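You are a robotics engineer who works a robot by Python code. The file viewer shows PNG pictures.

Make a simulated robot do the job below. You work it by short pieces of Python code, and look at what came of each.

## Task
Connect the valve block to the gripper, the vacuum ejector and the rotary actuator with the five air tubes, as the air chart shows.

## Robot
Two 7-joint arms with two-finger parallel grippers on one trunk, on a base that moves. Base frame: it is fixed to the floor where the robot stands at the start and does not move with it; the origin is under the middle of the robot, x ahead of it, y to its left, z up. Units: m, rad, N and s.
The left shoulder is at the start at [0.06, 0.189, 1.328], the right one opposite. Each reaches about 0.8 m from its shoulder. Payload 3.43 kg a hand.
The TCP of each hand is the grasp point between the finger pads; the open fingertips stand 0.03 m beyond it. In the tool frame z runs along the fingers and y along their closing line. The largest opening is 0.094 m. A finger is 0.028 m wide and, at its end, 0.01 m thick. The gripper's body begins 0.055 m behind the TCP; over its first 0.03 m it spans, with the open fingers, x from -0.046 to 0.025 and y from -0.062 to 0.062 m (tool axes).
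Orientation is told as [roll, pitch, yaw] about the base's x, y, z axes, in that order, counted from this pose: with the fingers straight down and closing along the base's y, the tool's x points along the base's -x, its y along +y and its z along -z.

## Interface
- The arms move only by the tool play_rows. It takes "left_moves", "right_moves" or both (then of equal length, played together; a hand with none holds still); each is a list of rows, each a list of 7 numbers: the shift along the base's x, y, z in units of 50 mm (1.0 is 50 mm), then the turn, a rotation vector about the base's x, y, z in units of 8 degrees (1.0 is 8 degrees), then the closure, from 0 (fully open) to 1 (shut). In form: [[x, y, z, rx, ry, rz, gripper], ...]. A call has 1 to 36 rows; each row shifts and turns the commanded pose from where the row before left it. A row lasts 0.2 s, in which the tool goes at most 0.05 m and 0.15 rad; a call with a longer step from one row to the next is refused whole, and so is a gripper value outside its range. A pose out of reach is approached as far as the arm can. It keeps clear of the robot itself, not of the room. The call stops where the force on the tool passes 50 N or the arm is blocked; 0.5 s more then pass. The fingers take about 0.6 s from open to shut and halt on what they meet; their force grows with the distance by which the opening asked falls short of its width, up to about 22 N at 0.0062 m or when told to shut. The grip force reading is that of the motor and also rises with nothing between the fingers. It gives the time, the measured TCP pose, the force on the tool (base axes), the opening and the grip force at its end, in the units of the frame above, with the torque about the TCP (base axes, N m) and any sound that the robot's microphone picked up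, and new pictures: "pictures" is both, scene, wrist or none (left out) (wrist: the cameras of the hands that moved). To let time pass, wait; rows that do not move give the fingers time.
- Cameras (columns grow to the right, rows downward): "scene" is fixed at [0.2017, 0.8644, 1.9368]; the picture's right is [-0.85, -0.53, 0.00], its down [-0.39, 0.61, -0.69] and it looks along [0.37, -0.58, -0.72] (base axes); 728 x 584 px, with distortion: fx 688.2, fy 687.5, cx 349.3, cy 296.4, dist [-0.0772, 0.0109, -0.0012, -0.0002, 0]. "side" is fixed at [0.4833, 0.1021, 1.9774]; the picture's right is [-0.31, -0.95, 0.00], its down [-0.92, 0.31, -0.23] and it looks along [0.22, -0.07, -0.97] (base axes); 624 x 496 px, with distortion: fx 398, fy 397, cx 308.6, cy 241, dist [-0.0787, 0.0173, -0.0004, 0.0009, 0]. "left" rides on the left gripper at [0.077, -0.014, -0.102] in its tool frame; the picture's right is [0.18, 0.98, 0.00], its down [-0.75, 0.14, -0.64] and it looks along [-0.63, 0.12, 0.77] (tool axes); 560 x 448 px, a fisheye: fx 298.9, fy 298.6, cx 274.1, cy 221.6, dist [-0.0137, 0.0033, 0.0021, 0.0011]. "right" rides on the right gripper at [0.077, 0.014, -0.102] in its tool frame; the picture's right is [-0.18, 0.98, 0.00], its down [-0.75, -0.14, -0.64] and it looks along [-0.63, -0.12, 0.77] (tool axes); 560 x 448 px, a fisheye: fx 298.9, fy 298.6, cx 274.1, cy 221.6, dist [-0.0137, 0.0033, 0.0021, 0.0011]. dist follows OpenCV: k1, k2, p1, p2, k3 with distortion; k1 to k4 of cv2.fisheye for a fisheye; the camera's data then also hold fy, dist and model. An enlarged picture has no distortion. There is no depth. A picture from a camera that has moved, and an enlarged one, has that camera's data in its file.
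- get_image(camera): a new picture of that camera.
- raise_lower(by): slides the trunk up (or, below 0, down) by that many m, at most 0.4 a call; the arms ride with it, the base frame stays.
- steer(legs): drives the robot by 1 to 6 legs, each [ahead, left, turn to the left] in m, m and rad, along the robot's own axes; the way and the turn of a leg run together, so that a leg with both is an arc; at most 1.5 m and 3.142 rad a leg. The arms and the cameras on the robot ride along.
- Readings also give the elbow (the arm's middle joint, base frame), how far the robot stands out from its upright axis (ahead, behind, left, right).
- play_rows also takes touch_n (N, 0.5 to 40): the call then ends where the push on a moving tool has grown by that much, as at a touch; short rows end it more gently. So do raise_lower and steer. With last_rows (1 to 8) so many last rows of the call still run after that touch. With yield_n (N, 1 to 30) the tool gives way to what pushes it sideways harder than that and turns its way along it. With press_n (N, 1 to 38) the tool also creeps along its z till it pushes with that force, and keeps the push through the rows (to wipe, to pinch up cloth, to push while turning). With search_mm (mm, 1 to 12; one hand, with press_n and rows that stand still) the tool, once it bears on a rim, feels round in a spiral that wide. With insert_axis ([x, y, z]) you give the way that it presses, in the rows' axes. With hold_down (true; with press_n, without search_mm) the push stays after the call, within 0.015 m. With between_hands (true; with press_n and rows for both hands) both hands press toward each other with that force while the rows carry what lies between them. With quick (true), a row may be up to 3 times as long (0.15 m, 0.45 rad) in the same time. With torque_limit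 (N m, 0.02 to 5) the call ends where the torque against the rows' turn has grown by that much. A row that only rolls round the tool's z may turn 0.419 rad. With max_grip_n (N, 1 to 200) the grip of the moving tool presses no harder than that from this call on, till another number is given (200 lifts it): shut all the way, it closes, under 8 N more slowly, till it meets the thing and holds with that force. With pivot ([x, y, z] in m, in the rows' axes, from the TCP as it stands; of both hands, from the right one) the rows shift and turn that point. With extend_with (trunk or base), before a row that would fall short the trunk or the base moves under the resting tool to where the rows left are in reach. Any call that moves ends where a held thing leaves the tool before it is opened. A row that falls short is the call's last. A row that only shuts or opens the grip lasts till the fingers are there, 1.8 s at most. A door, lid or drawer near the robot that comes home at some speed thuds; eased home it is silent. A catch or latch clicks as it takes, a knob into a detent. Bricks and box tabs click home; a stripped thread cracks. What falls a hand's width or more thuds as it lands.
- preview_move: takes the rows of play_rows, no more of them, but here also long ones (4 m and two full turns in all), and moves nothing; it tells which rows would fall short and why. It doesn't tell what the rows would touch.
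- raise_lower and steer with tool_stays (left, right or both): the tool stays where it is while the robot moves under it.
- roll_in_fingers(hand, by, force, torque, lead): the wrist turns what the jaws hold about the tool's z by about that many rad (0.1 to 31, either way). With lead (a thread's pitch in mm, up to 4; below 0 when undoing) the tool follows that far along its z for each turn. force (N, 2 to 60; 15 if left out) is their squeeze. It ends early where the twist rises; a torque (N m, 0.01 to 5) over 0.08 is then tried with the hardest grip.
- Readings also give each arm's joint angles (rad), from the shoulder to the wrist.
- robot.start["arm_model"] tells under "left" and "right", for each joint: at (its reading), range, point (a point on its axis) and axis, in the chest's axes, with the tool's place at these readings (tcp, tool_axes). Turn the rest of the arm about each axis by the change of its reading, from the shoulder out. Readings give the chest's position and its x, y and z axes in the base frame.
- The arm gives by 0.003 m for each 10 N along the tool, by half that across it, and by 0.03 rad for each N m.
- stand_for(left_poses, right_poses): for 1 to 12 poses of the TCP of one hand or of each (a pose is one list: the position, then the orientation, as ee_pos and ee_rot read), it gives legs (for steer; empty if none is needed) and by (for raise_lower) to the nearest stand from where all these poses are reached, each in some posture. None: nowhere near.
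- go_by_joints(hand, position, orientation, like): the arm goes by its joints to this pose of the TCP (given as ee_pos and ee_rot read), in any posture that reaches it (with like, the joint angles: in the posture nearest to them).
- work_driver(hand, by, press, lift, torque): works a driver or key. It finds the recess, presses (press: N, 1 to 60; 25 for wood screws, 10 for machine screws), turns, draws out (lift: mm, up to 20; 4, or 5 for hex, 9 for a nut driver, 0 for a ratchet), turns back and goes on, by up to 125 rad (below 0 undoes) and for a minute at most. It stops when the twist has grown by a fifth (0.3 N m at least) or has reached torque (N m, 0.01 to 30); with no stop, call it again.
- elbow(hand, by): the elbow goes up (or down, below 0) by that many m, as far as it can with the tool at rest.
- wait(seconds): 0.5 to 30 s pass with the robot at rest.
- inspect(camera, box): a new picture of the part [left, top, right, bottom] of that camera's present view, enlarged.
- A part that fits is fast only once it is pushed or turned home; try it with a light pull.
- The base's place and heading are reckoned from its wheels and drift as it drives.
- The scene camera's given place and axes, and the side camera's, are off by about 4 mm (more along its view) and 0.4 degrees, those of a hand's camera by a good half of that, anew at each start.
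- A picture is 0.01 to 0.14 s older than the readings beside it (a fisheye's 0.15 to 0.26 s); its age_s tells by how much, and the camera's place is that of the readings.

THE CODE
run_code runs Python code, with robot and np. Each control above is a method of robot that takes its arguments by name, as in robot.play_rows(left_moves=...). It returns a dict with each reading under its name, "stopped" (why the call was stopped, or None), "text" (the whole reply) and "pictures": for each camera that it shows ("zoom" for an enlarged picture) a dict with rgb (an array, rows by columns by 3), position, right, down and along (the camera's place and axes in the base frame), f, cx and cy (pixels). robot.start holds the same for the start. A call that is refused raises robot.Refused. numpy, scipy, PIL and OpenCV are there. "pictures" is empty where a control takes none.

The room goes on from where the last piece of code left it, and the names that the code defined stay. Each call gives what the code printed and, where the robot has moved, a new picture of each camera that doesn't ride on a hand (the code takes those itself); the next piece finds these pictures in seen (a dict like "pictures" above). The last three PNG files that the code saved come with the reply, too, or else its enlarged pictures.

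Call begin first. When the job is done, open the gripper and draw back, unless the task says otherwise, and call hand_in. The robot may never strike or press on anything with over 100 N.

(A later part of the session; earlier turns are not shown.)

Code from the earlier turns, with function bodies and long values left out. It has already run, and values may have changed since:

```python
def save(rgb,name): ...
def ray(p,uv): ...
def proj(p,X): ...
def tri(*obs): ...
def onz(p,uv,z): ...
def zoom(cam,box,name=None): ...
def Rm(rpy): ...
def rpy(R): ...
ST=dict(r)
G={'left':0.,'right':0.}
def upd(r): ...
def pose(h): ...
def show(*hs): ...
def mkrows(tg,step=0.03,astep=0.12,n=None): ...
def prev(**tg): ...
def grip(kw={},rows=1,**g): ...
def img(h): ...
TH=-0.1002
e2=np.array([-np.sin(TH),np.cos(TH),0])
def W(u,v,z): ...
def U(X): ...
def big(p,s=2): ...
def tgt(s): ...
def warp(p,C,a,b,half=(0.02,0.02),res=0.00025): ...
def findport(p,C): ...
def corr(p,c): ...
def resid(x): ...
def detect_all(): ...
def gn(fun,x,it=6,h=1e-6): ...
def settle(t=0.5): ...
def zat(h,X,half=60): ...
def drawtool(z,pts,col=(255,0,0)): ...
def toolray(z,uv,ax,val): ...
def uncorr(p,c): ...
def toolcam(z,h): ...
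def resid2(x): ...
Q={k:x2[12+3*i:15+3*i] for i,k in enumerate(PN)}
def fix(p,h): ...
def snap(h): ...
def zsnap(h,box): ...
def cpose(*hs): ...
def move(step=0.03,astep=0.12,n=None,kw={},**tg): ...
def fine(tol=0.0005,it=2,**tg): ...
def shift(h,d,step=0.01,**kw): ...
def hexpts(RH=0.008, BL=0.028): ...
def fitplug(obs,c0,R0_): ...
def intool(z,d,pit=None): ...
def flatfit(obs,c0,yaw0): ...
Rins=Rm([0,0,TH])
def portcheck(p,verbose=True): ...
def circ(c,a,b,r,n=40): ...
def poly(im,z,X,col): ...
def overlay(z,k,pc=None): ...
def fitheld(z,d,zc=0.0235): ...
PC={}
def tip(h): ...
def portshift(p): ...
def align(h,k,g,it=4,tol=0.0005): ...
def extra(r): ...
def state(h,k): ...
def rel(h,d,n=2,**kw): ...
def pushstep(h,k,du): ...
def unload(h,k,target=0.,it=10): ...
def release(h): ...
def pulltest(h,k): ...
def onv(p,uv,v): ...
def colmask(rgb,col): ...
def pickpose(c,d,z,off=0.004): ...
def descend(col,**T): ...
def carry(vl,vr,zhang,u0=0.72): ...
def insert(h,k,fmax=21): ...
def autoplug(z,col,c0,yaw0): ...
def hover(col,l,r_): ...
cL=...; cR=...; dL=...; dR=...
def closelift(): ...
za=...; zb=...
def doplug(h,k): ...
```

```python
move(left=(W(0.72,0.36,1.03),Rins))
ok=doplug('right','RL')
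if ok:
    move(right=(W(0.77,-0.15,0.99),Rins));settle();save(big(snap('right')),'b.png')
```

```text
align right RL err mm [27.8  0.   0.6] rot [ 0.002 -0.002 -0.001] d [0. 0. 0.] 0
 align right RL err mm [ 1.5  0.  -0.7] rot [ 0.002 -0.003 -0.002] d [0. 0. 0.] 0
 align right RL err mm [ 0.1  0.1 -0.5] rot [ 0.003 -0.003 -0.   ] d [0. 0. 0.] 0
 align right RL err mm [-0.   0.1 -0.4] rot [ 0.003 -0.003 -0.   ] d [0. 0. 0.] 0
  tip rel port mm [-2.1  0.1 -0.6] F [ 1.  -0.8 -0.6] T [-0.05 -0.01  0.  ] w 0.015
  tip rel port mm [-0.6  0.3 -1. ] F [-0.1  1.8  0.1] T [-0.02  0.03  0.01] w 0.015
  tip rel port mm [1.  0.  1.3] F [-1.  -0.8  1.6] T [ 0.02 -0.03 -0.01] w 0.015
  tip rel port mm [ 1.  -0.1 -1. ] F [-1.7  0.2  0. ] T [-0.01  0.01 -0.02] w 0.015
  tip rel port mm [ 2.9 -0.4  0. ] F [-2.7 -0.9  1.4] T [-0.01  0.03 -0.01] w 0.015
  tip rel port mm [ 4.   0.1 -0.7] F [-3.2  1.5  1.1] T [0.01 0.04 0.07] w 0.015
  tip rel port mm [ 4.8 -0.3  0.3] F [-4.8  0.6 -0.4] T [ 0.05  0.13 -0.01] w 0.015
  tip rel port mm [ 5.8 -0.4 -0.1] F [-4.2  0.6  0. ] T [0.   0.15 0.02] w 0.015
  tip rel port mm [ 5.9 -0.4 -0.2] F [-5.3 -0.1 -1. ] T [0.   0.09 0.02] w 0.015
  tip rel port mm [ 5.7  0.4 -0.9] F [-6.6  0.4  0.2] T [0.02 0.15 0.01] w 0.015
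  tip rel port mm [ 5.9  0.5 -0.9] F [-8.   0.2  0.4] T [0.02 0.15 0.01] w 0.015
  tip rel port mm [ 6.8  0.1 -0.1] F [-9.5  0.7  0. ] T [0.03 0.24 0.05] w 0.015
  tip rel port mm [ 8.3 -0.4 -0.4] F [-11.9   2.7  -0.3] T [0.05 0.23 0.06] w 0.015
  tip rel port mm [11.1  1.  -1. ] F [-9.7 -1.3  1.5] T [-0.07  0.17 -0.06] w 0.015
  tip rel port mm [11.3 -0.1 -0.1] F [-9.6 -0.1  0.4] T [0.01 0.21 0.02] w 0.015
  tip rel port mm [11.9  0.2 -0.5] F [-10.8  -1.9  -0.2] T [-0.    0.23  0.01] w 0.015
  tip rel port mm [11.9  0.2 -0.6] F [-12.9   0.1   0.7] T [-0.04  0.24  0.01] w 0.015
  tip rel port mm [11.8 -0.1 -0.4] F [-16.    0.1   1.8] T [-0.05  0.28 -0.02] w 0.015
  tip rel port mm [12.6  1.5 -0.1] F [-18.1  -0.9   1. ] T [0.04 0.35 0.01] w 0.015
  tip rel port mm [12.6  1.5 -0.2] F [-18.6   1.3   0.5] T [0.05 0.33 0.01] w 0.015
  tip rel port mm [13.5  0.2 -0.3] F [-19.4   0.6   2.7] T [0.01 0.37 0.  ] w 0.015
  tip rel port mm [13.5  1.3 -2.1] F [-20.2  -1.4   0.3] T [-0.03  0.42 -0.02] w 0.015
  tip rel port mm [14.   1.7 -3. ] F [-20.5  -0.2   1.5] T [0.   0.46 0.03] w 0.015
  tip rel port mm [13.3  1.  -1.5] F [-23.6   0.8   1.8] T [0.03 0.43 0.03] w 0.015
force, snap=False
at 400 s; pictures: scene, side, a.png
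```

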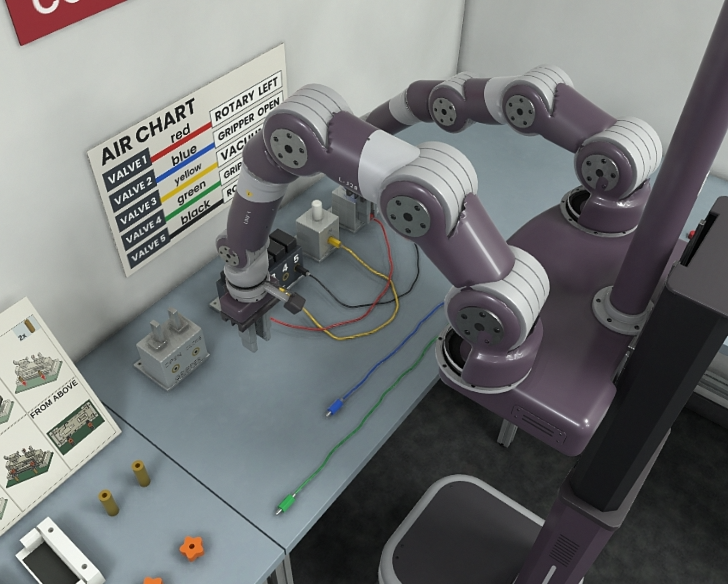

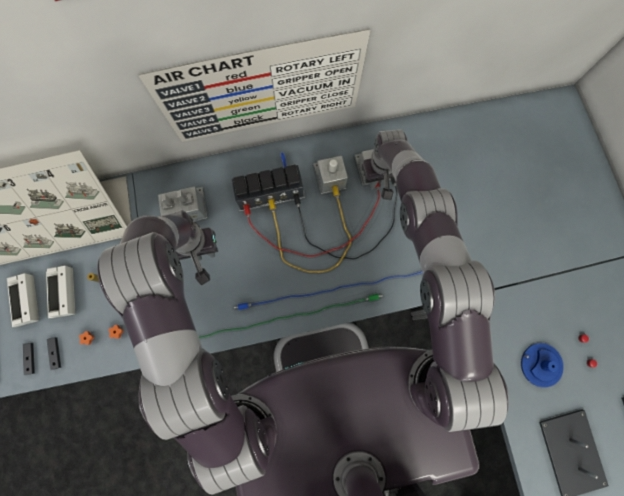

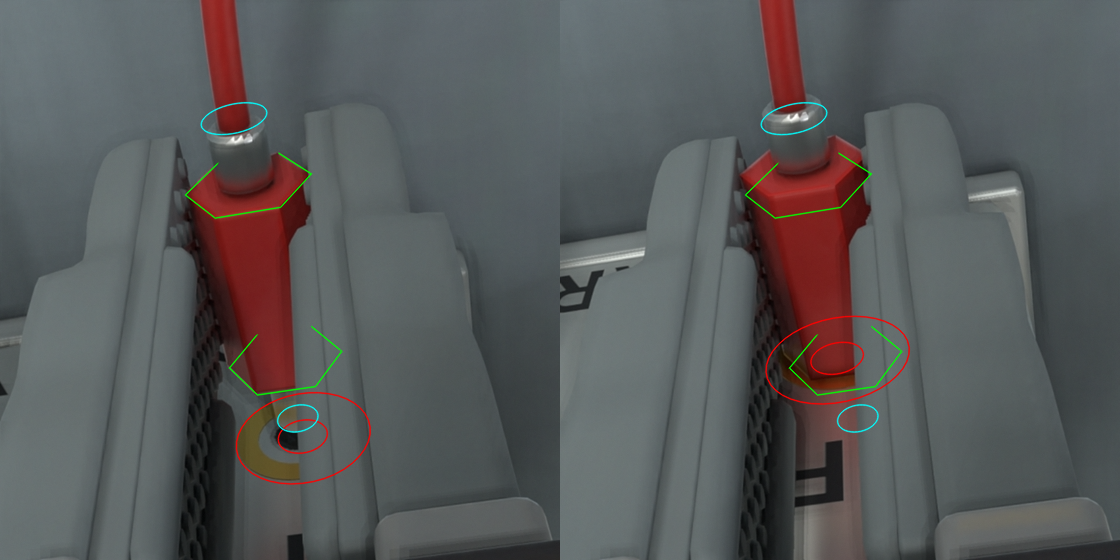

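```python
HEARD=[]
def upd(r):
    for k,v in r.items():
        if k!='pictures': ST[k]=v
    for l in r.get('text','').split('\n'):
        if l.startswith('heard'): HEARD.append((r.get('clock'),l));print('   >>',l,r.get('clock'))
    return r
def insert(h,k,fmax=19):
    n0=len(HEARD)
    for i in range(28):
        r=pushstep(h,k,0.0012)
        snapd=any('snap' in l for t,l in HEARD[n0:])
        F=U(ST[h+'_force']);T=U(ST[h+'_torque']);dep=U(tip(h)-Q[k])[0]
        if r['stopped']: return 'stopped'
        if dep<0.002 and F[0]<-7: return 'missed'
        if snapd and F[0]<-14 and dep>0.0095: return 'home'
        if T[1]-(-F[0]*0.0235-F[2]*0.035)<-0.2: return 'hand touches? snap=%s'%snapd
        if F[0]<-fmax: return 'force, snap=%s'%snapd
        if dep>0.015: return 'too deep'
    return 'ran out'
PC['right']=PC['right']+np.array([0.0025,0,0])
ok=pulltest('right','RL');print(ok);settle(2);state('right','RL')
zb=zsnap('right',[210,120,350,260]);save(overlay(zb,'RL',PC['right']),'a.png')
```

```text
tip rel port mm [10.8  0.9 -1.4] F [-17.4   0.7  -1.4] T [0.01 0.45 0.01] w 0.015
  tip rel port mm [12.7  1.7 -1.5] F [-9.7 -0.6 -3.8] T [ 0.01  0.39 -0.01] w 0.015
  tip rel port mm [12.4  0.8 -0.9] F [-2.6  0.  -4.8] T [ 0.01  0.27 -0.05] w 0.015
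  tip rel port mm [11.8  0.2  0.5] F [-3.4  1.5 -4. ] T [0.04 0.24 0.07] w 0.015
  tip rel port mm [12.9 -0.5 -1.2] F [ 1.3  0.5 -6.1] T [0.   0.17 0.05] w 0.015
  tip rel port mm [13.  -0.5 -1.2] F [ 3.   2.5 -7.2] T [-0.    0.13  0.05] w 0.015
  tip rel port mm [12.5  1.1 -1.1] F [ 5.2  1.2 -5.2] T [0.04 0.04 0.03] w 0.015
True
  tip rel port mm [12.5  1.  -1.1] F [ 4.   1.4 -5.3] T [ 0.03  0.01 -0.01] w 0.015
at 411 s; pictures: scene, side, a.png
```

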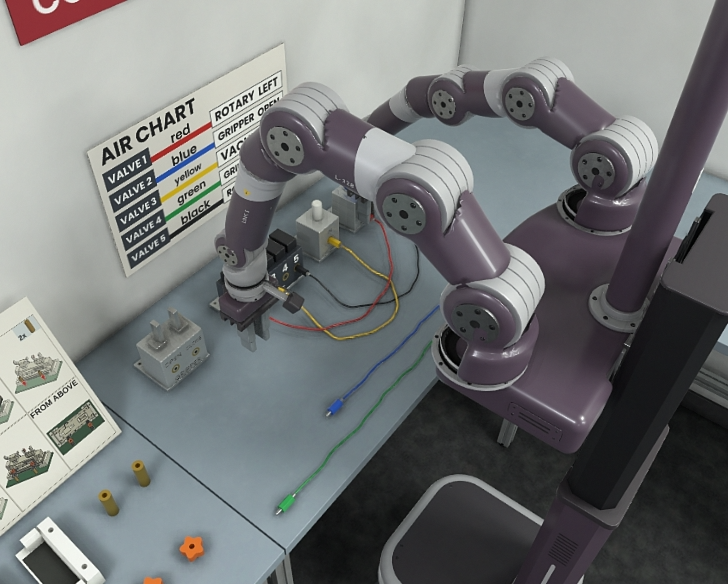

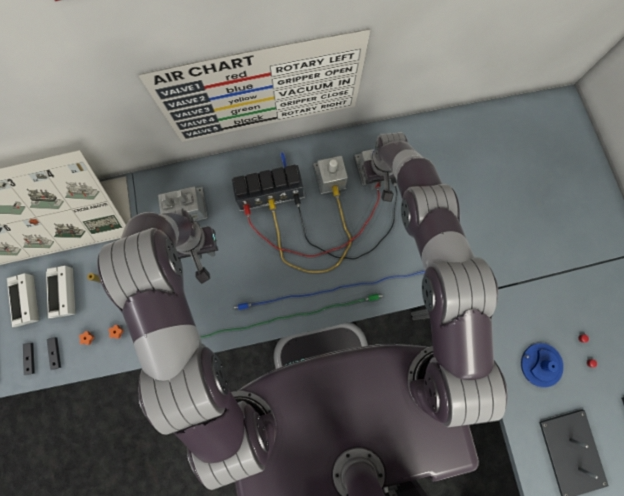

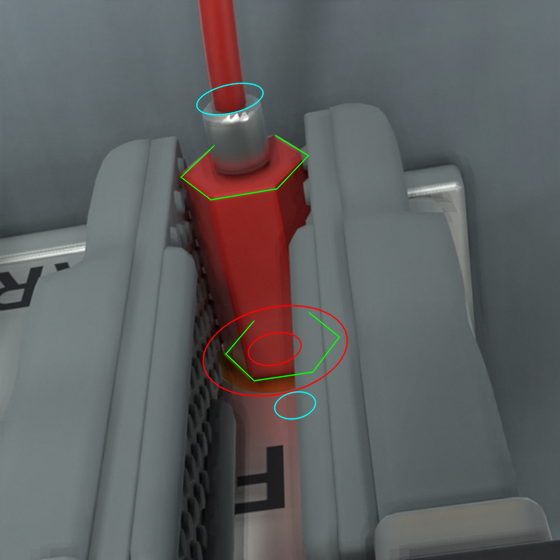

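```python
rel('right',[0,0,-0.0008]);release('right')
move(right=(W(0.79,-0.15,0.99),Rins));grip(right=0.3);settle()
zb=zat('right',W(0.84,-0.155,0.904),80);save(zb['rgb'],'a.png')
move(right=(W(0.70,-0.12,1.03),Rins))
LL=[list(W(0.84,0.451,0.9275))+[0,0,TH],list(W(0.84,0.399,0.9275))+[0,0,TH],list(W(0.58,0.31,0.89))+[0,0,TH+1.571],list(W(0.525,0.51,0.89))+[0,0,TH+1.571]]
RR_=[list(W(0.845,0.211,0.9275))+[0,0,TH],list(W(0.845,0.139,0.9275))+[0,0,TH],list(W(0.575,-0.245,0.89))+[0,0,TH-1.571],list(W(0.525,-0.045,0.89))+[0,0,TH-1.571]]
print(robot.stand_for(left_poses=LL,right_poses=RR_)['text'])
print(robot.stand_for(left_poses=LL[:2],right_poses=RR_[:2])['text'])
print(prev(right=(W(0.845,0.211,0.9275),Rins)))
print(prev(right=(W(0.845,0.139,0.9275),Rins)))
```

```text
[]
  open F [ 0.4675  0.3485 -0.4   ] 0.0229
[]
[]
legs: [[0.225, 0.15, 0.0]]
by: 0.0
legs: [[0.15, 0.075, 0.0]]
by: 0.0
right hand would fall short: row 9 (row 9: joint 6 at its end (1 is at the shoulder); short by 0.04 m and 0.0 rad; no clear posture reaches the last pose from here; it does with the base 0.1 m ahead and 0.0 to the left; it does with the tool turned by [0.332, -0.401, 0.0] rad about the base axes; with extend_with the robot looks for a place from which the rows are in reach)
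every row is in reach
at 420 s; pictures: scene, side, a.png
```

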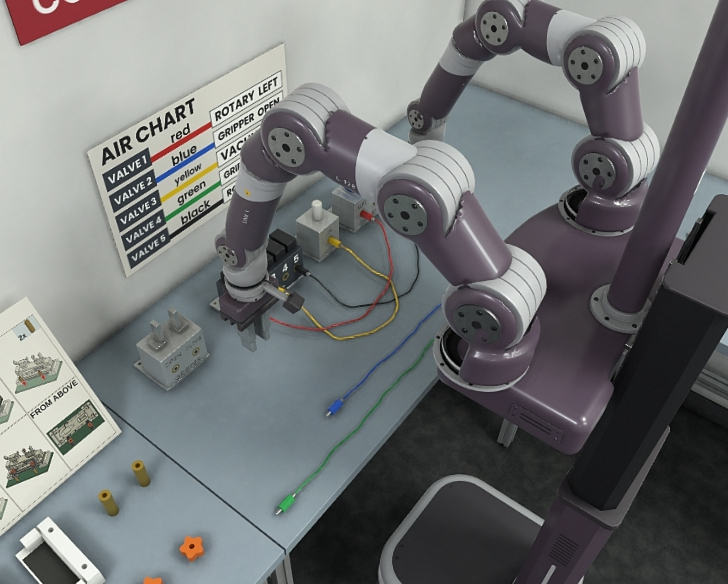

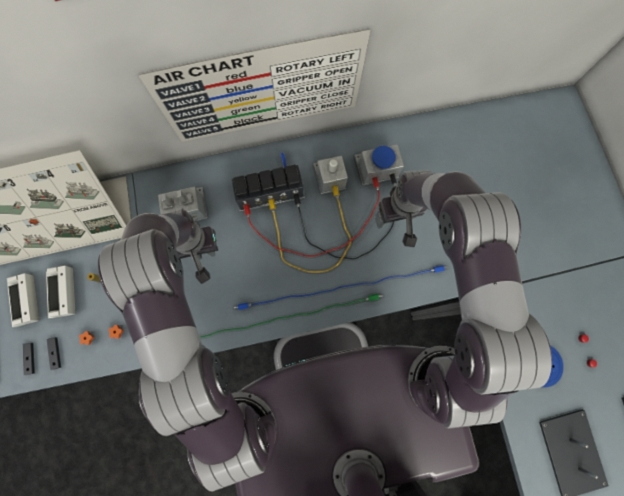

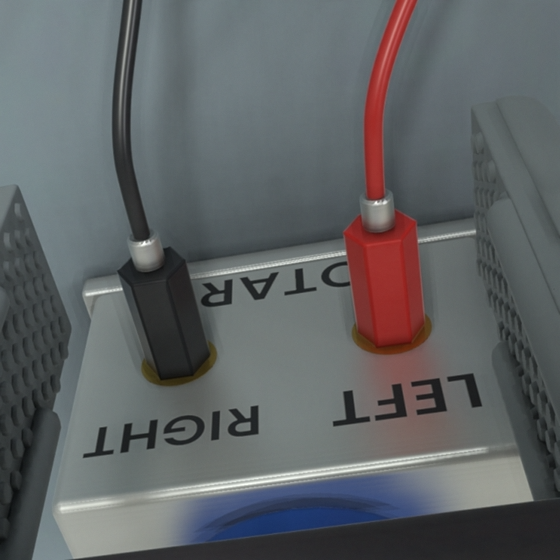

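```python
move(left=(W(0.72,0.33,1.06),Rins),right=(W(0.70,-0.08,1.06),Rins))
r=upd(robot.steer(legs=[[0.0,0.12,0.0]]));print(extra(r),r['robot x, y, heading'])
G['left']=G['right']=0.0
V2L=[]
for l,r_ in (((0.78,0.425,0.985,-0.26,0),(0.77,0.175,0.985,-0.26,0)),((0.78,0.39,0.98,-0.2,0.4),(0.77,0.15,0.99,-0.15,0.2)),((0.78,0.46,0.98,-0.2,-0.3),(0.775,0.20,0.985,-0.3,-0.15)),((0.79,0.43,0.97,-0.1,0),(0.78,0.175,0.98,-0.1,0))):
    move(left=(W(*l[:3]),Rm([0,l[3],TH+l[4]])),right=(W(*r_[:3]),Rm([0,r_[3],TH+r_[4]])));cpose('left','right')
    for h in ('left','right'):
        p=snap(h);V2L.append(p)
        for k in ('G_open','G_close','V2','V4'):
            if np.linalg.norm(Q[k]-p['position'])<0.3:
                f=findport(p,Q[k])
                if f and f[1]>0.85: print(h,k,np.round(U(f[2]-Q[k])*1000,1),round(f[1],2))
show();save(np.hstack([V2L[0]['rgb'],V2L[1]['rgb']]),'a.png')
```

```text
[] [0.2899, 0.2114, -0.102]
left G_open [ 0.  -0.3 -1.4] 0.94
left G_close [-0.  -0.3 -1.4] 0.94
right V2 [ 0.  -1.5 -0.9] 0.94
right V4 [ 0.  -1.7 -0.9] 0.94
left G_open [-0.  -0.8  1. ] 0.91
left G_close [ 0.  -0.6  1.1] 0.93
left V2 [-0.   0.1  1.2] 0.92
right V2 [-0.  -0.4 -2.4] 0.93
right V4 [ 0.  -0.6 -2.4] 0.93
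left G_open [-0.  -1.5  0.7] 0.94
left G_close [-0.  -1.4  0.6] 0.93
right G_close [-0.  -1.1 -1.9] 0.92
right V2 [ 0.  -1.7 -2.2] 0.94
right V4 [ 0.  -2.1 -2.3] 0.94
left G_open [-0.  -1.8 -0.6] 0.94
left G_close [-0.  -1.8 -0.6] 0.93
left V2 [ 0.  -2.5 -0.7] 0.87
right V2 [-0.  -1.4  0.4] 0.93
right V4 [ 0.  -1.1  0.2] 0.92
left pos [0.8302 0.3484 0.969 ] rot [ 0.005  -0.1026 -0.0998] F [ 0.  -0.2  0.3] T [ 0.01 -0.03 -0.02] w 0.0938 gf 0.0 q [ 0.01  0.96  0.48  1.26 -0.02  0.34  0.01]
right pos [0.794  0.0952 0.9805] rot [ 0.0013 -0.0957 -0.0992] F [-0.4 -0.1  0.6] T [ 0.02 -0.02  0.02] w 0.0939 gf 0.1 q [-0.29  0.82  0.77  0.99 -0.06  0.47  0.34]
 stopped None chest [0.2933, 0.2086, 1.3261] t 430.8
at 431 s; pictures: scene, side, a.png
```

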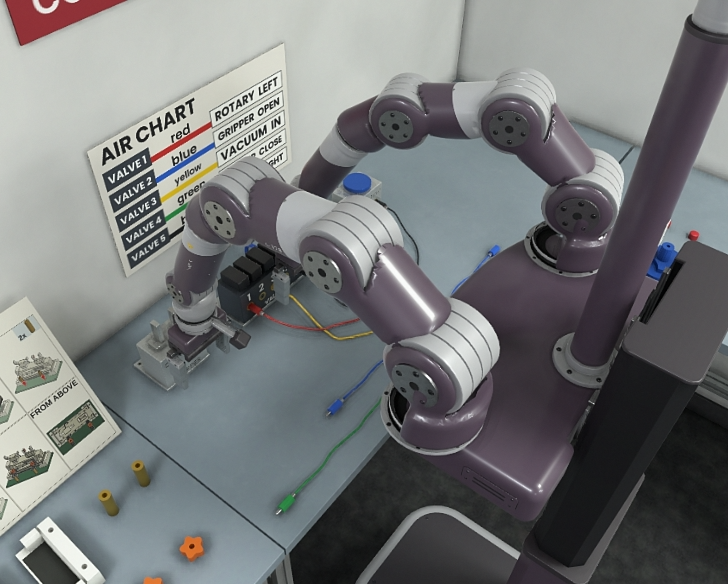

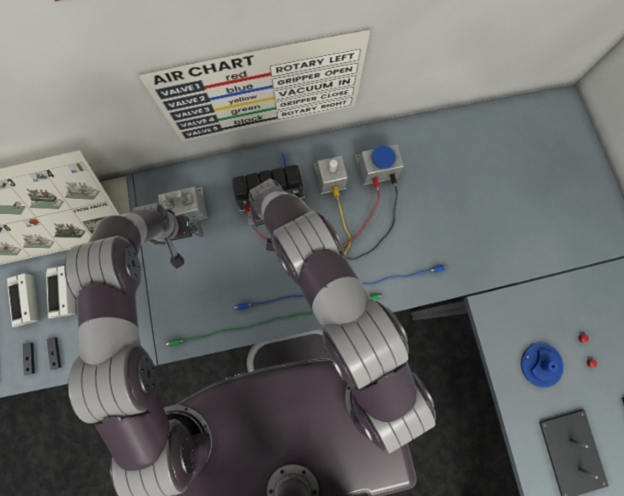

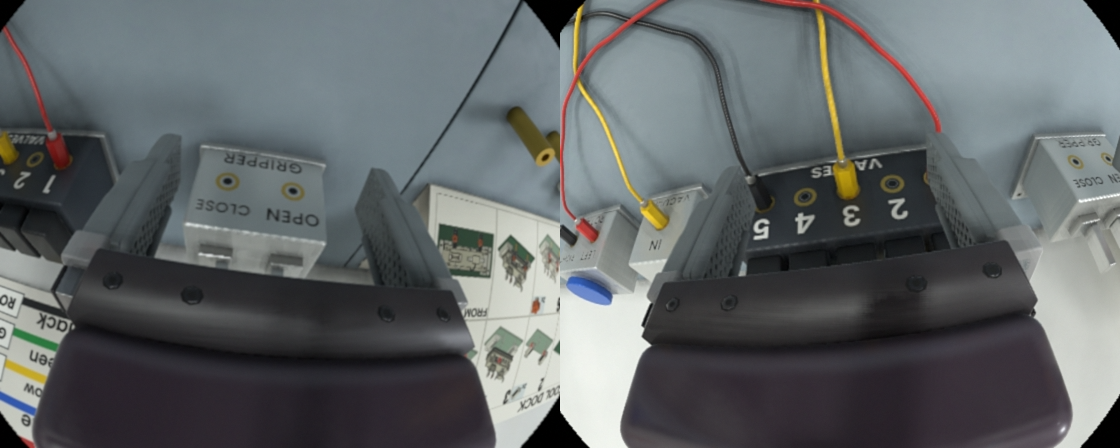

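```python
for k in Q: Q[k]=Q[k]+W(0.0005,-0.0013,0)
move(left=(W(0.72,0.40,1.03),Rins),right=(W(0.70,0.08,1.03),Rins))
cL,dL,cR,dR=hover('blu',(0.582,0.310),(0.563,-0.245))
```

```text
every row is in reach
every row is in reach
left pos [0.6127 0.2649 0.939 ] rot [0.0024 0.0015 1.4681] F [ 0.  -1.1  0.4] T [-0.05  0.02 -0.05] w 0.0317 gf 0.0 q [-0.37  0.8   0.74  1.73 -0.03 -0.13  1.97]
right pos [ 0.5332 -0.3146  0.9394] rot [ 0.002   0.0039 -1.6698] F [0.2 0.2 0.5] T [ 0.01 -0.01  0.01] w 0.0322 gf 0.1 q [0.92 0.8  0.91 1.12 0.02 0.32 0.64]
 stopped None chest [0.2903, 0.2066, 1.3379] t 439.1
plug blu [0.5806 0.3136 0.8665] yaw 1.45 grow 4.2 err 1.6
plug blu [ 0.5632 -0.2484  0.8665] yaw -1.71 grow 2.0 err 1.0
at 439 s; pictures: scene, side, a.png, b.png
```

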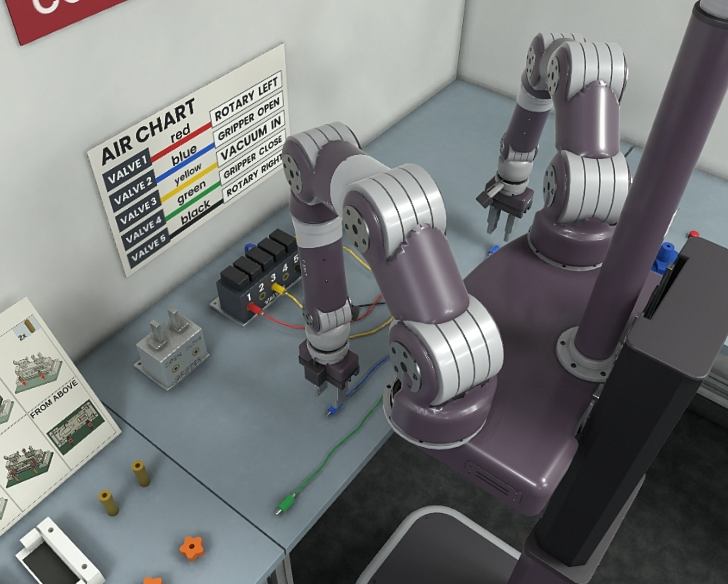

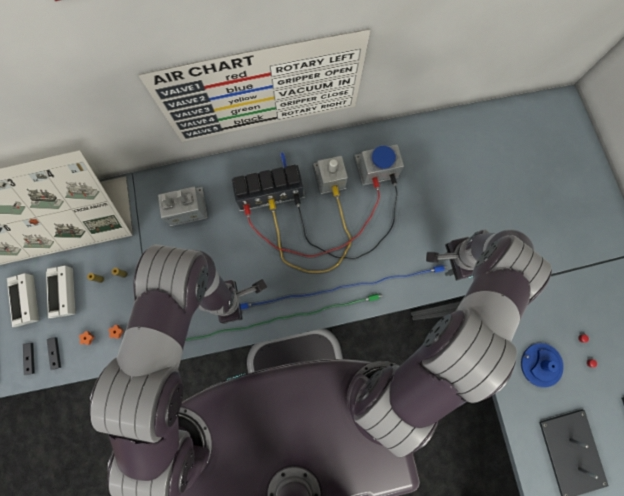

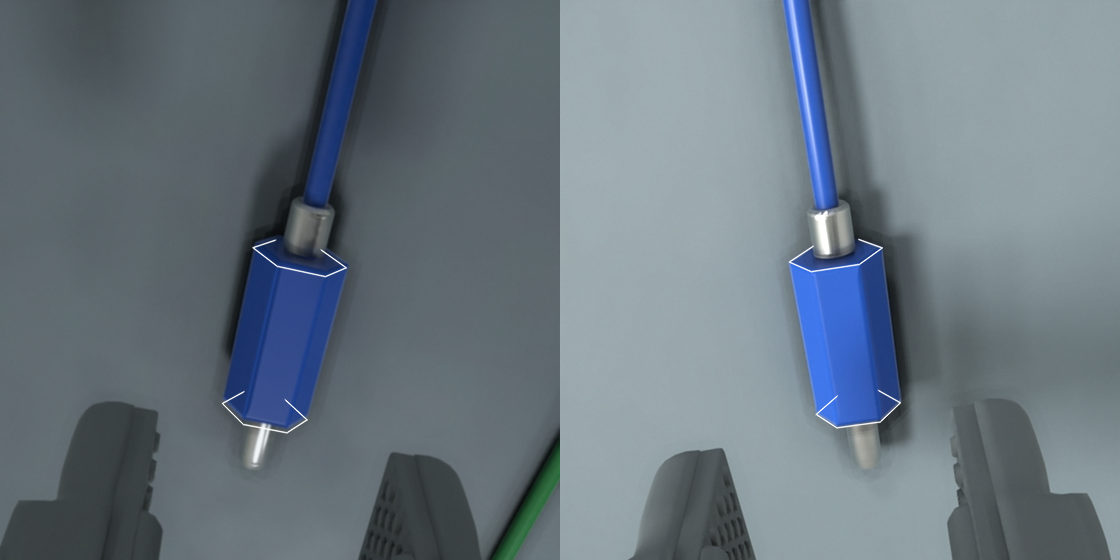

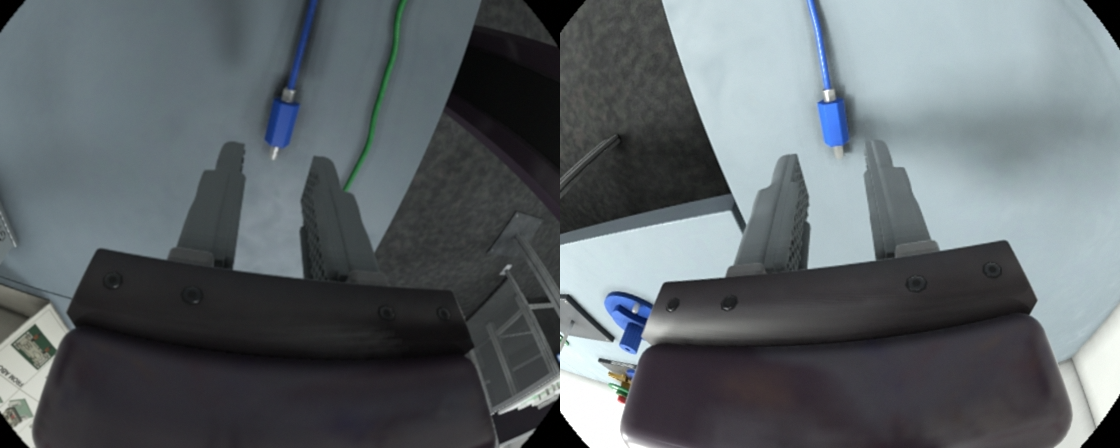

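```python
descend('blu',left=(cL,dL,0.011),right=(cR,dR,0.007))
ok=closelift();print(ok)
za=zsnap('left',[210,120,350,260]);zb=zsnap('right',[210,120,350,260]);save(np.hstack([za['rgb'],zb['rgb']]),'b.png')
```

```text
plug blu [0.5818 0.3112 0.8665] yaw 1.291 grow 10.0 err 7.6
left True z 0.8897 plug in tool [-0.0082 -0.0015  0.0232] rot [-0.0054 -0.0022  1.4529]
plug blu [ 0.5643 -0.2466  0.8665] yaw -1.728 grow 5.2 err 2.9
right True z 0.8881 plug in tool [-0.0057  0.0003  0.0216] rot [-0.0011 -0.0041 -1.7165]
left pos [0.6072 0.2406 0.9032] rot [-0.004 -0.004  1.452] F [ 0.   0.5 -0.1] T [-0.01 -0.01 -0.02] w 0.015 gf 22.3 q [-0.46  0.94  0.74  1.61  0.03 -0.14  1.98]
right pos [ 0.5364 -0.295   0.9027] rot [-0.002 -0.001 -1.715] F [ 0.1 -0.4 -0.1] T [0.01 0.01 0.01] w 0.0151 gf 22.2 q [ 0.88  0.9   0.92  1.07 -0.01  0.25  0.74]
 stopped None chest [0.2903, 0.2065, 1.3379] t 452.7
True
at 453 s; pictures: scene, side, a.png, b.png
```

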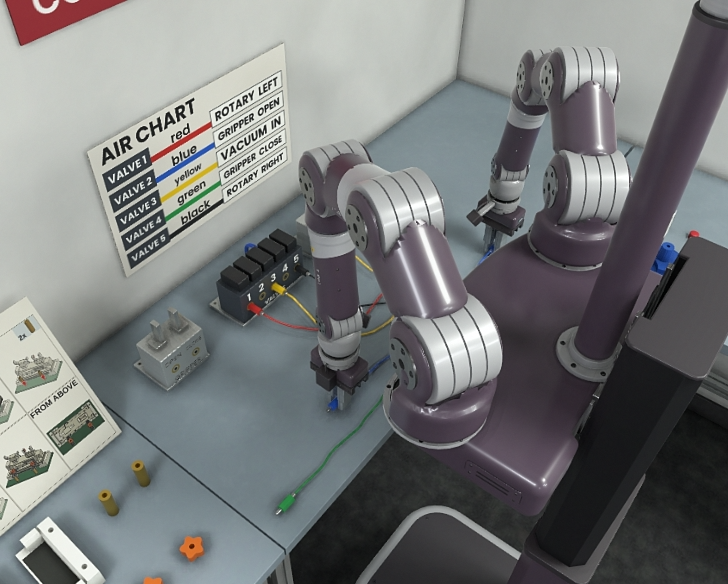

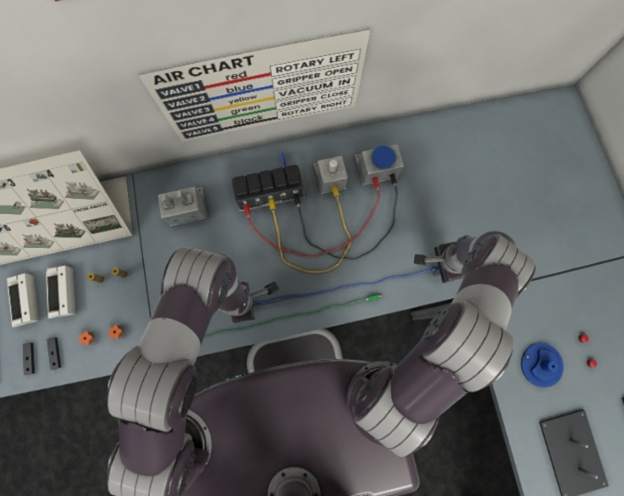

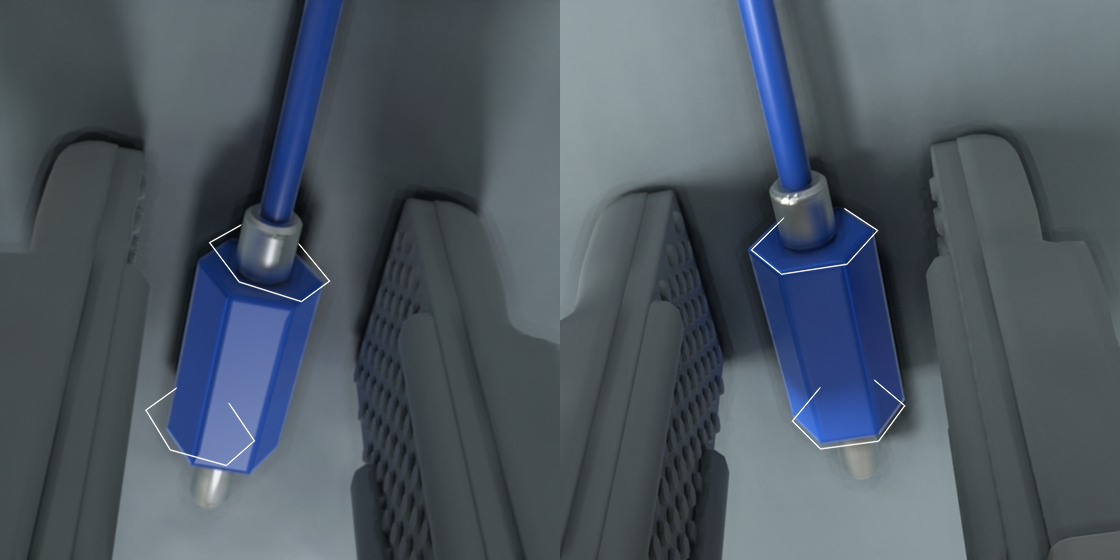

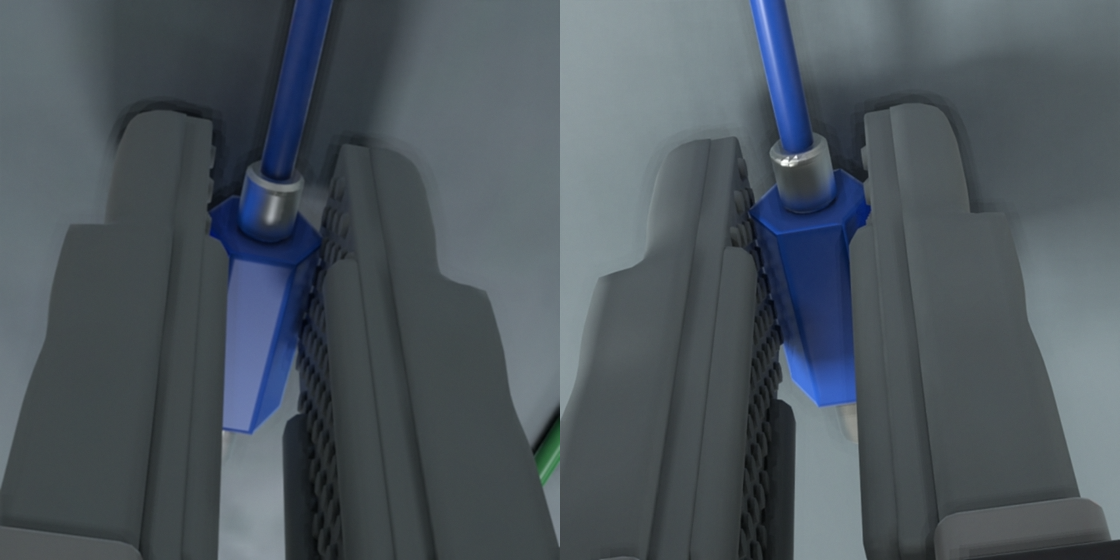

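```python
PC['left']=fitheld(za,dict(atm=(229,255),atp=(294,265),btp=(251,433),asp=(321,240),aum=(233,196)))
PC['right']=fitheld(zb,dict(atm=(216,232),atp=(282,223),btm=(259,406),asm=(190,211),aup=(279,169)))
move(left=(pose('left')[0]+W(0.005,-0.001,0.06),None),right=(pose('right')[0]+W(0.005,0.001,0.06),None),step=0.008)
print(carry(Q['G_open']@e2,Q['V2']@e2,1.115))
za=zsnap('left',[210,120,350,260]);zb=zsnap('right',[210,120,350,260]);save(np.hstack([overlay(za,'G_open',PC['left']),overlay(zb,'V2',PC['right'])]),'a.png')
save(np.hstack([snap('left')['rgb'],snap('right')['rgb']]),'b.png')
```

```text
held [-0.0101 -0.      0.0069] [-0.6 -1.2 -0.4 -0.5  0.3  2.4  2.7 -0.3 -1.8  0.3]
held [-0.007  -0.0003  0.0025] [ 1.2  1.5  0.  -0.  -0.2  0.9 -2.2 -1.2  1.1 -1. ]
left pos [0.8344 0.3699 0.9284] rot [ 0.0025 -0.0046 -0.0947] F [-0.7  0.   0.1] T [-0.02  0.02  0.  ] w 0.015 gf 22.1 q [ 0.06  1.16  0.37  1.12 -0.    0.48 -0.05]
right pos [0.8137 0.1298 0.9275] rot [ 0.0007  0.0012 -0.1012] F [ 0.3 -0.3 -0.4] T [0.   0.01 0.03] w 0.0151 gf 21.9 q [-0.34  1.2   0.52  0.76  0.    0.66  0.34]
 stopped None chest [0.2932, 0.209, 1.3248] t 471.0
True
at 471 s; pictures: scene, side, a.png, b.png
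```

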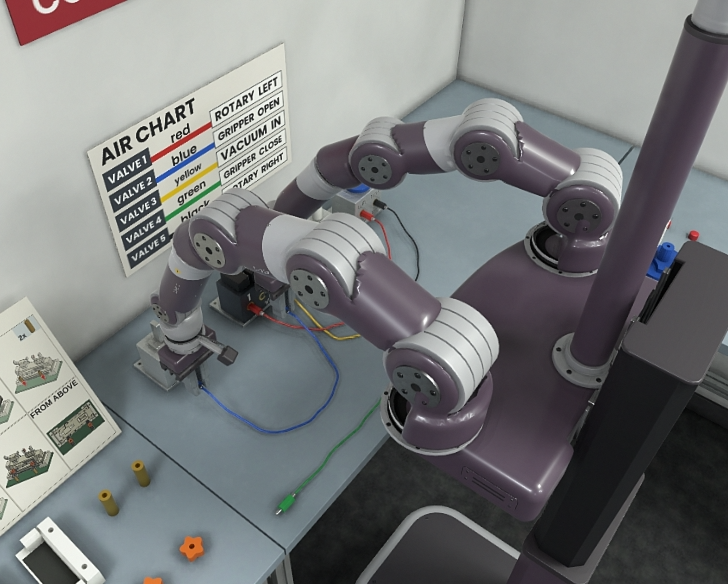

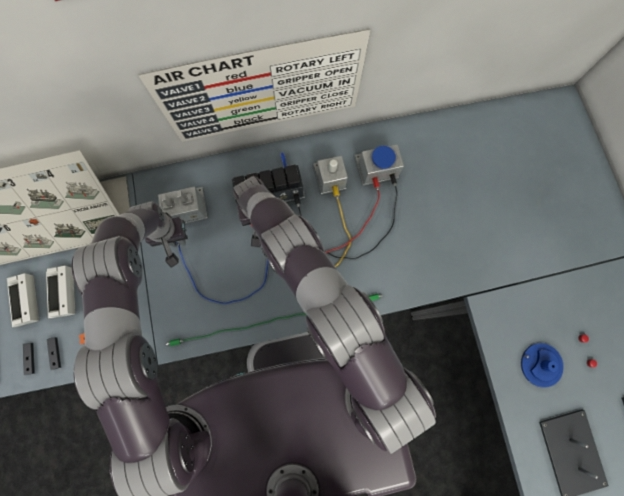

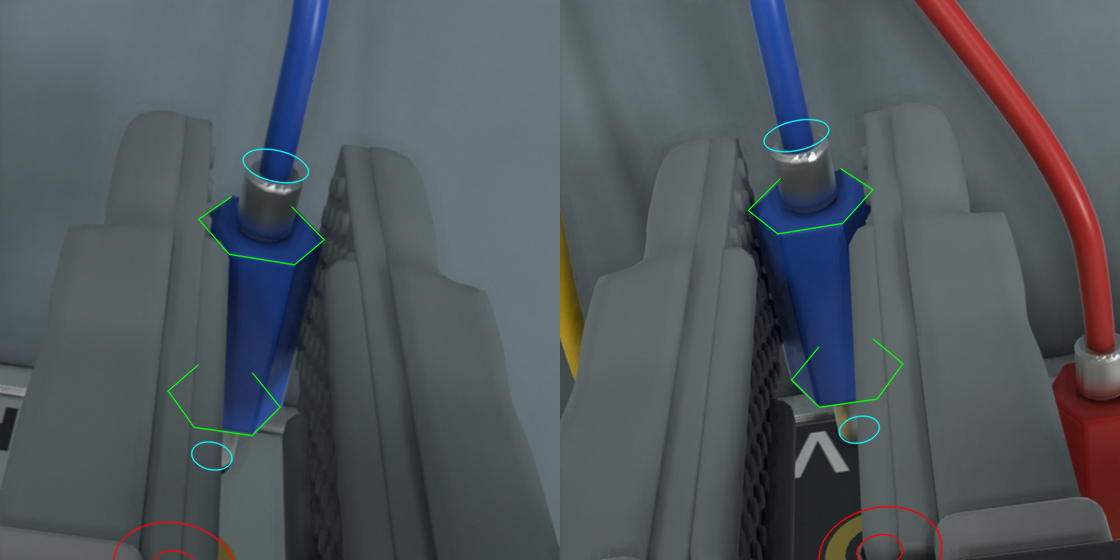

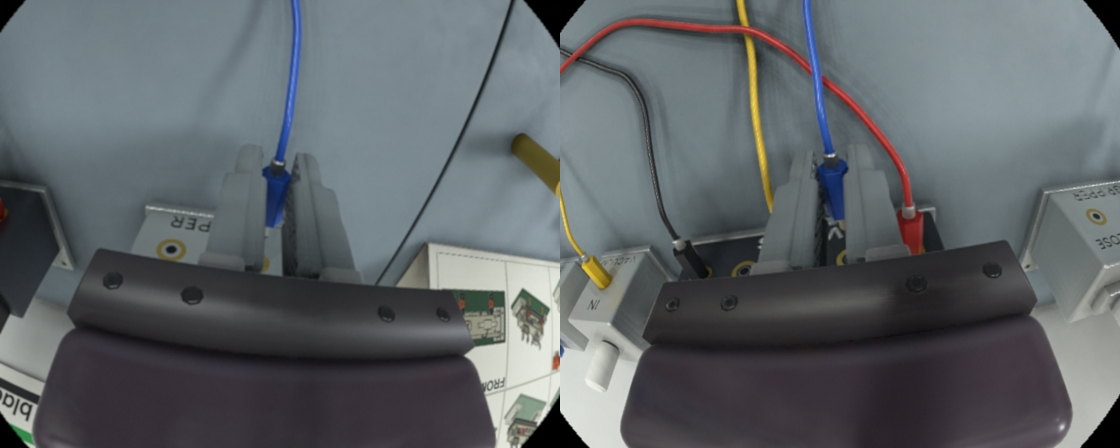

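```python
ok=doplug('left','G_open')
zoom('scene',[120,290,260,420],'b.png')
```

```text
align left G_open err mm [22.1 -1.2 -2. ] rot [-0.002  0.005 -0.006] d [-0.5  0.4 -0.8] 1
 align left G_open err mm [-0.3  1.3 -0.5] rot [-0.001  0.004 -0.005] d [-0.8  1.  -1.3] 1
 align left G_open err mm [ 0.6 -0.   0.2] rot [-0.     0.005 -0.004] d [-0.5 -0.1 -0.4] 1
  tip rel port mm [-3.2  0.2 -0.3] F [0.7 0.5 0.1] T [-0.01  0.02 -0.01] w 0.015
  tip rel port mm [-1.8  0.7 -1. ] F [ 0.4  0.8 -0.1] T [0.01 0.02 0.02] w 0.015
  tip rel port mm [ 0.4  1.1 -1. ] F [-0.4  0.2  0.1] T [0.   0.   0.01] w 0.015
  tip rel port mm [-0.  -0.2 -1.4] F [-0.5 -0.1 -0.5] T [0.   0.   0.02] w 0.015
  tip rel port mm [ 1.5  1.6 -1. ] F [-2.4 -1.9 -0.1] T [-0.02  0.01 -0.01] w 0.015
  tip rel port mm [ 2.5  0.9 -0.5] F [-3.6 -0.7  0.3] T [-0.02  0.06 -0.02] w 0.015
  tip rel port mm [ 2.5 -0.  -0.8] F [-4.3 -0.3  1. ] T [0.   0.09 0.04] w 0.015
  tip rel port mm [5.1 0.4 1.2] F [-3.8  0.2  0.9] T [-0.03  0.05  0.04] w 0.015
  tip rel port mm [5.3 0.4 1.1] F [-4.8  2.6  1.7] T [0.04 0.03 0.09] w 0.015
  tip rel port mm [ 4.8  0.2 -0.5] F [-6.4  1.2 -0.6] T [0.03 0.09 0.01] w 0.015
  tip rel port mm [ 5.3  0.2 -0.6] F [-8.1  0.5  3.6] T [-0.01  0.12 -0.02] w 0.015
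  tip rel port mm [ 5.7  0.6 -0.3] F [-9.2 -0.2  1. ] T [-0.02  0.16 -0.05] w 0.015
  tip rel port mm [ 5.7 -0.3 -0.7] F [-10.3  -0.    1.1] T [-0.01  0.25  0.02] w 0.015
  tip rel port mm [ 6.7 -0.4 -0. ] F [-12.8   0.8   1.9] T [-0.01  0.22  0.03] w 0.015
   >> heard: snap 491.2
['heard: snap']
  tip rel port mm [ 9.4  0.9 -0.7] F [-9.6  1.5  0.3] T [0.04 0.19 0.06] w 0.015
  tip rel port mm [ 9.4  0.3 -0.4] F [-10.3   1.   -1.3] T [-0.02  0.25  0.05] w 0.015
  tip rel port mm [10.9  1.2 -0.1] F [-11.1  -0.2   1.2] T [-0.    0.23 -0.01] w 0.015
  tip rel port mm [9.9 0.6 0.3] F [-13.2   0.4   2.1] T [ 0.03  0.26 -0.03] w 0.015
  tip rel port mm [11.8 -0.1  0. ] F [-14.2  -1.1   0.9] T [ 0.03  0.36 -0.02] w 0.015
home
  tip rel port mm [11.8  0.6  0.3] F [-9.6 -0.4 -1.7] T [-0.05  0.33  0.01] w 0.015
  tip rel port mm [10.4  0.2 -0.9] F [-2.9 -0.2 -4.1] T [ 0.01  0.2  -0.01] w 0.015
  tip rel port mm [10.5  1.4 -0.5] F [ 1.3  1.3 -2.7] T [0.01 0.12 0.03] w 0.015
  tip rel port mm [11.3  0.8 -0.2] F [ 3.   2.7 -2.8] T [0.07 0.03 0.09] w 0.015
holds True
[]
  open F [-0.577 -0.259  0.   ] 0.0229
[]
[]
at 505 s; pictures: scene, side, a.png, b.png
```

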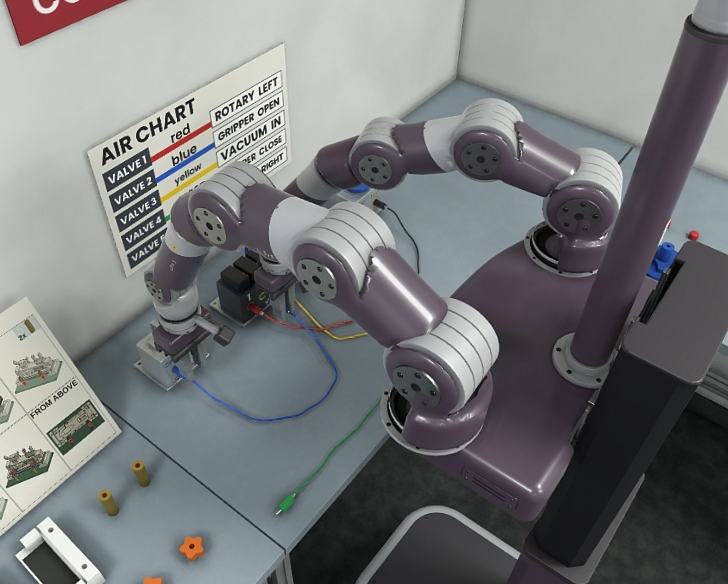

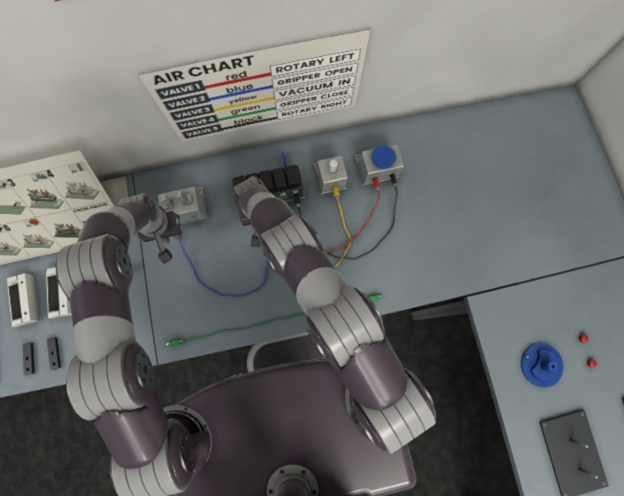

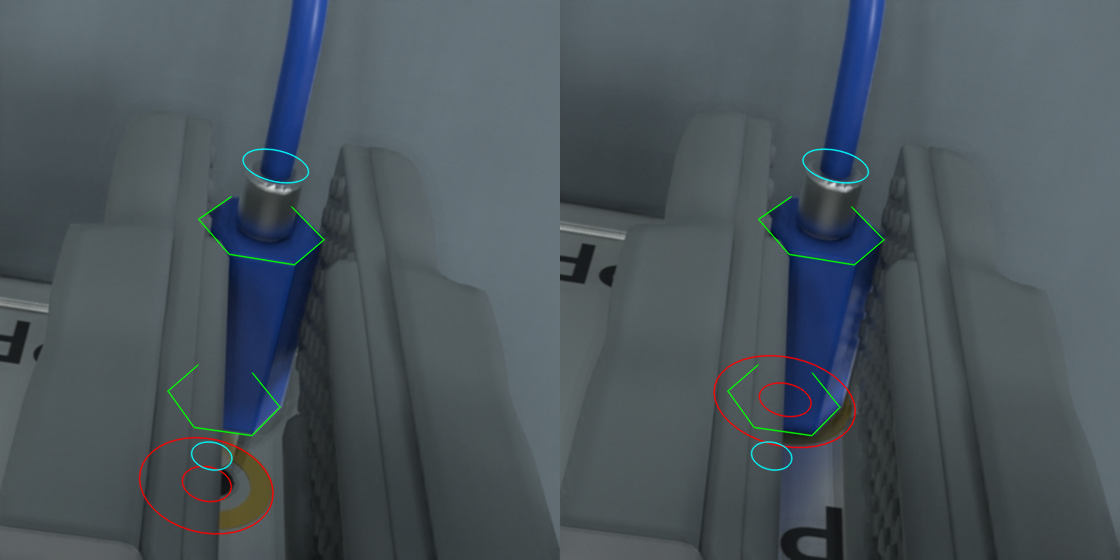

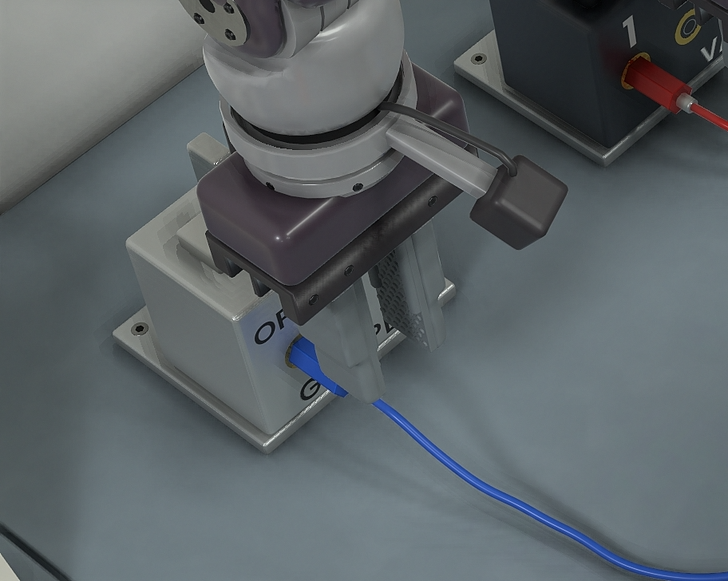

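```python
move(left=(W(0.70,0.52,1.04),Rins))
print(prev(right=(W(0.85,0.2094,0.9275),Rins)))
ok=doplug('right','V2')
zoom('scene',[215,240,335,340],'b.png')
```

```text
every row is in reach
 align right V2 err mm [22.7 -0.9  0.3] rot [-0.    -0.001  0.001] d [0.  0.1 0.1] 1
 align right V2 err mm [-0.1 -0.7  0.5] rot [-0.001 -0.002  0.001] d [-1.2  0.1 -0.2] 2
 align right V2 err mm [ 0.1 -0.4  0.6] rot [-0.001 -0.001  0.001] d [-1.4  0.1 -0. ] 2
 align right V2 err mm [-0.7  0.2  0.7] rot [ 0.001 -0.001  0.002] d [-0.7 -0.2 -0.8] 2
 align right V2 err mm [-0.3  0.6 -0.3] rot [-0.    -0.001  0.003] d [-0.1  0.4 -0.1] 2
  tip rel port mm [-3.2 -0.   0.5] F [-0.5  1.   0.3] T [-0.01 -0.01 -0.03] w 0.0151
  tip rel port mm [-1.1 -0.2 -0.6] F [ 0.5  0.3 -0.2] T [-0.03 -0.   -0.01] w 0.0151
  tip rel port mm [-0.7 -0.3 -1.2] F [-0.5  0.3 -0.9] T [-0.02 -0.01 -0.01] w 0.0151
  tip rel port mm [-0.1  0.6  0.3] F [-0.2  3.  -0.7] T [0.06 0.02 0.08] w 0.0151
  tip rel port mm [ 1.4  1.5 -0.6] F [-1.7  1.4  0.4] T [0.03 0.02 0.06] w 0.0151
  tip rel port mm [ 1.6  1.5 -0.6] F [-4.2  1.7  0.5] T [0.01 0.05 0.07] w 0.0151
  tip rel port mm [1.9 0.7 1.3] F [-2.7  1.2  2.5] T [ 0.03 -0.01  0.03] w 0.0151
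  tip rel port mm [3.6 0.2 0.7] F [-3.9 -1.2 -0.1] T [-0.04  0.16  0.02] w 0.0151
  tip rel port mm [ 4.7  0.6 -0.6] F [-5.1 -0.1 -0.5] T [-0.01  0.12  0.  ] w 0.0151
  tip rel port mm [ 5.2 -0.2  0.1] F [-6. -0.  0.] T [0.06 0.13 0.03] w 0.0151
  tip rel port mm [ 5.8  1.3 -0. ] F [-6.7  1.2  0.6] T [0.03 0.16 0.02] w 0.0151
  tip rel port mm [6.7 1.  0.3] F [-9.7  0.3  2.8] T [0.01 0.13 0.  ] w 0.0151
  tip rel port mm [ 6.9  0.4 -0.2] F [-10.3   1.1   1.3] T [0.01 0.22 0.01] w 0.0151
  tip rel port mm [6.  0.3 0. ] F [-11.3  -0.1  -0.2] T [ 0.02  0.3  -0.01] w 0.0151
  tip rel port mm [ 6.   0.4 -0.8] F [-12.9   1.2  -0.6] T [0.05 0.31 0.02] w 0.0151
   >> heard: snap 529.0
['heard: snap']
  tip rel port mm [9.5 1.1 0.4] F [-9.7  1.1 -1.8] T [0.02 0.25 0.02] w 0.0151
  tip rel port mm [10.7  2.4 -1.2] F [-11.1   0.1   1.6] T [0.01 0.18 0.  ] w 0.0151
  tip rel port mm [10.8  1.5  0.6] F [-12.   -0.4  -0.4] T [-0.05  0.19 -0.01] w 0.0151
  tip rel port mm [10.9  2.  -0.3] F [-16.6   0.4   0.7] T [0.   0.26 0.03] w 0.0151
home
  tip rel port mm [10.4  0.7 -0.2] F [-8.6 -1.6 -1.8] T [0.03 0.18 0.  ] w 0.0151
  tip rel port mm [11.2  1.3 -1.2] F [-2.3  1.1 -4.3] T [0.04 0.2  0.04] w 0.0151
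  tip rel port mm [10.8 -0.4  0.2] F [-1.   0.5 -3. ] T [-0.03  0.09  0.04] w 0.0151
  tip rel port mm [10.7  0.6  0.1] F [ 2.1 -1.  -2.9] T [-0.06  0.01  0.01] w 0.0151
  tip rel port mm [11.3  1.4  0. ] F [ 4.5 -2.6 -0.8] T [-0.09 -0.03  0.01] w 0.0151
holds True
[]
  open F [0.995 0.1   0.6  ] 0.0229
[]
[]
at 543 s; pictures: scene, side, a.png, b.png
```

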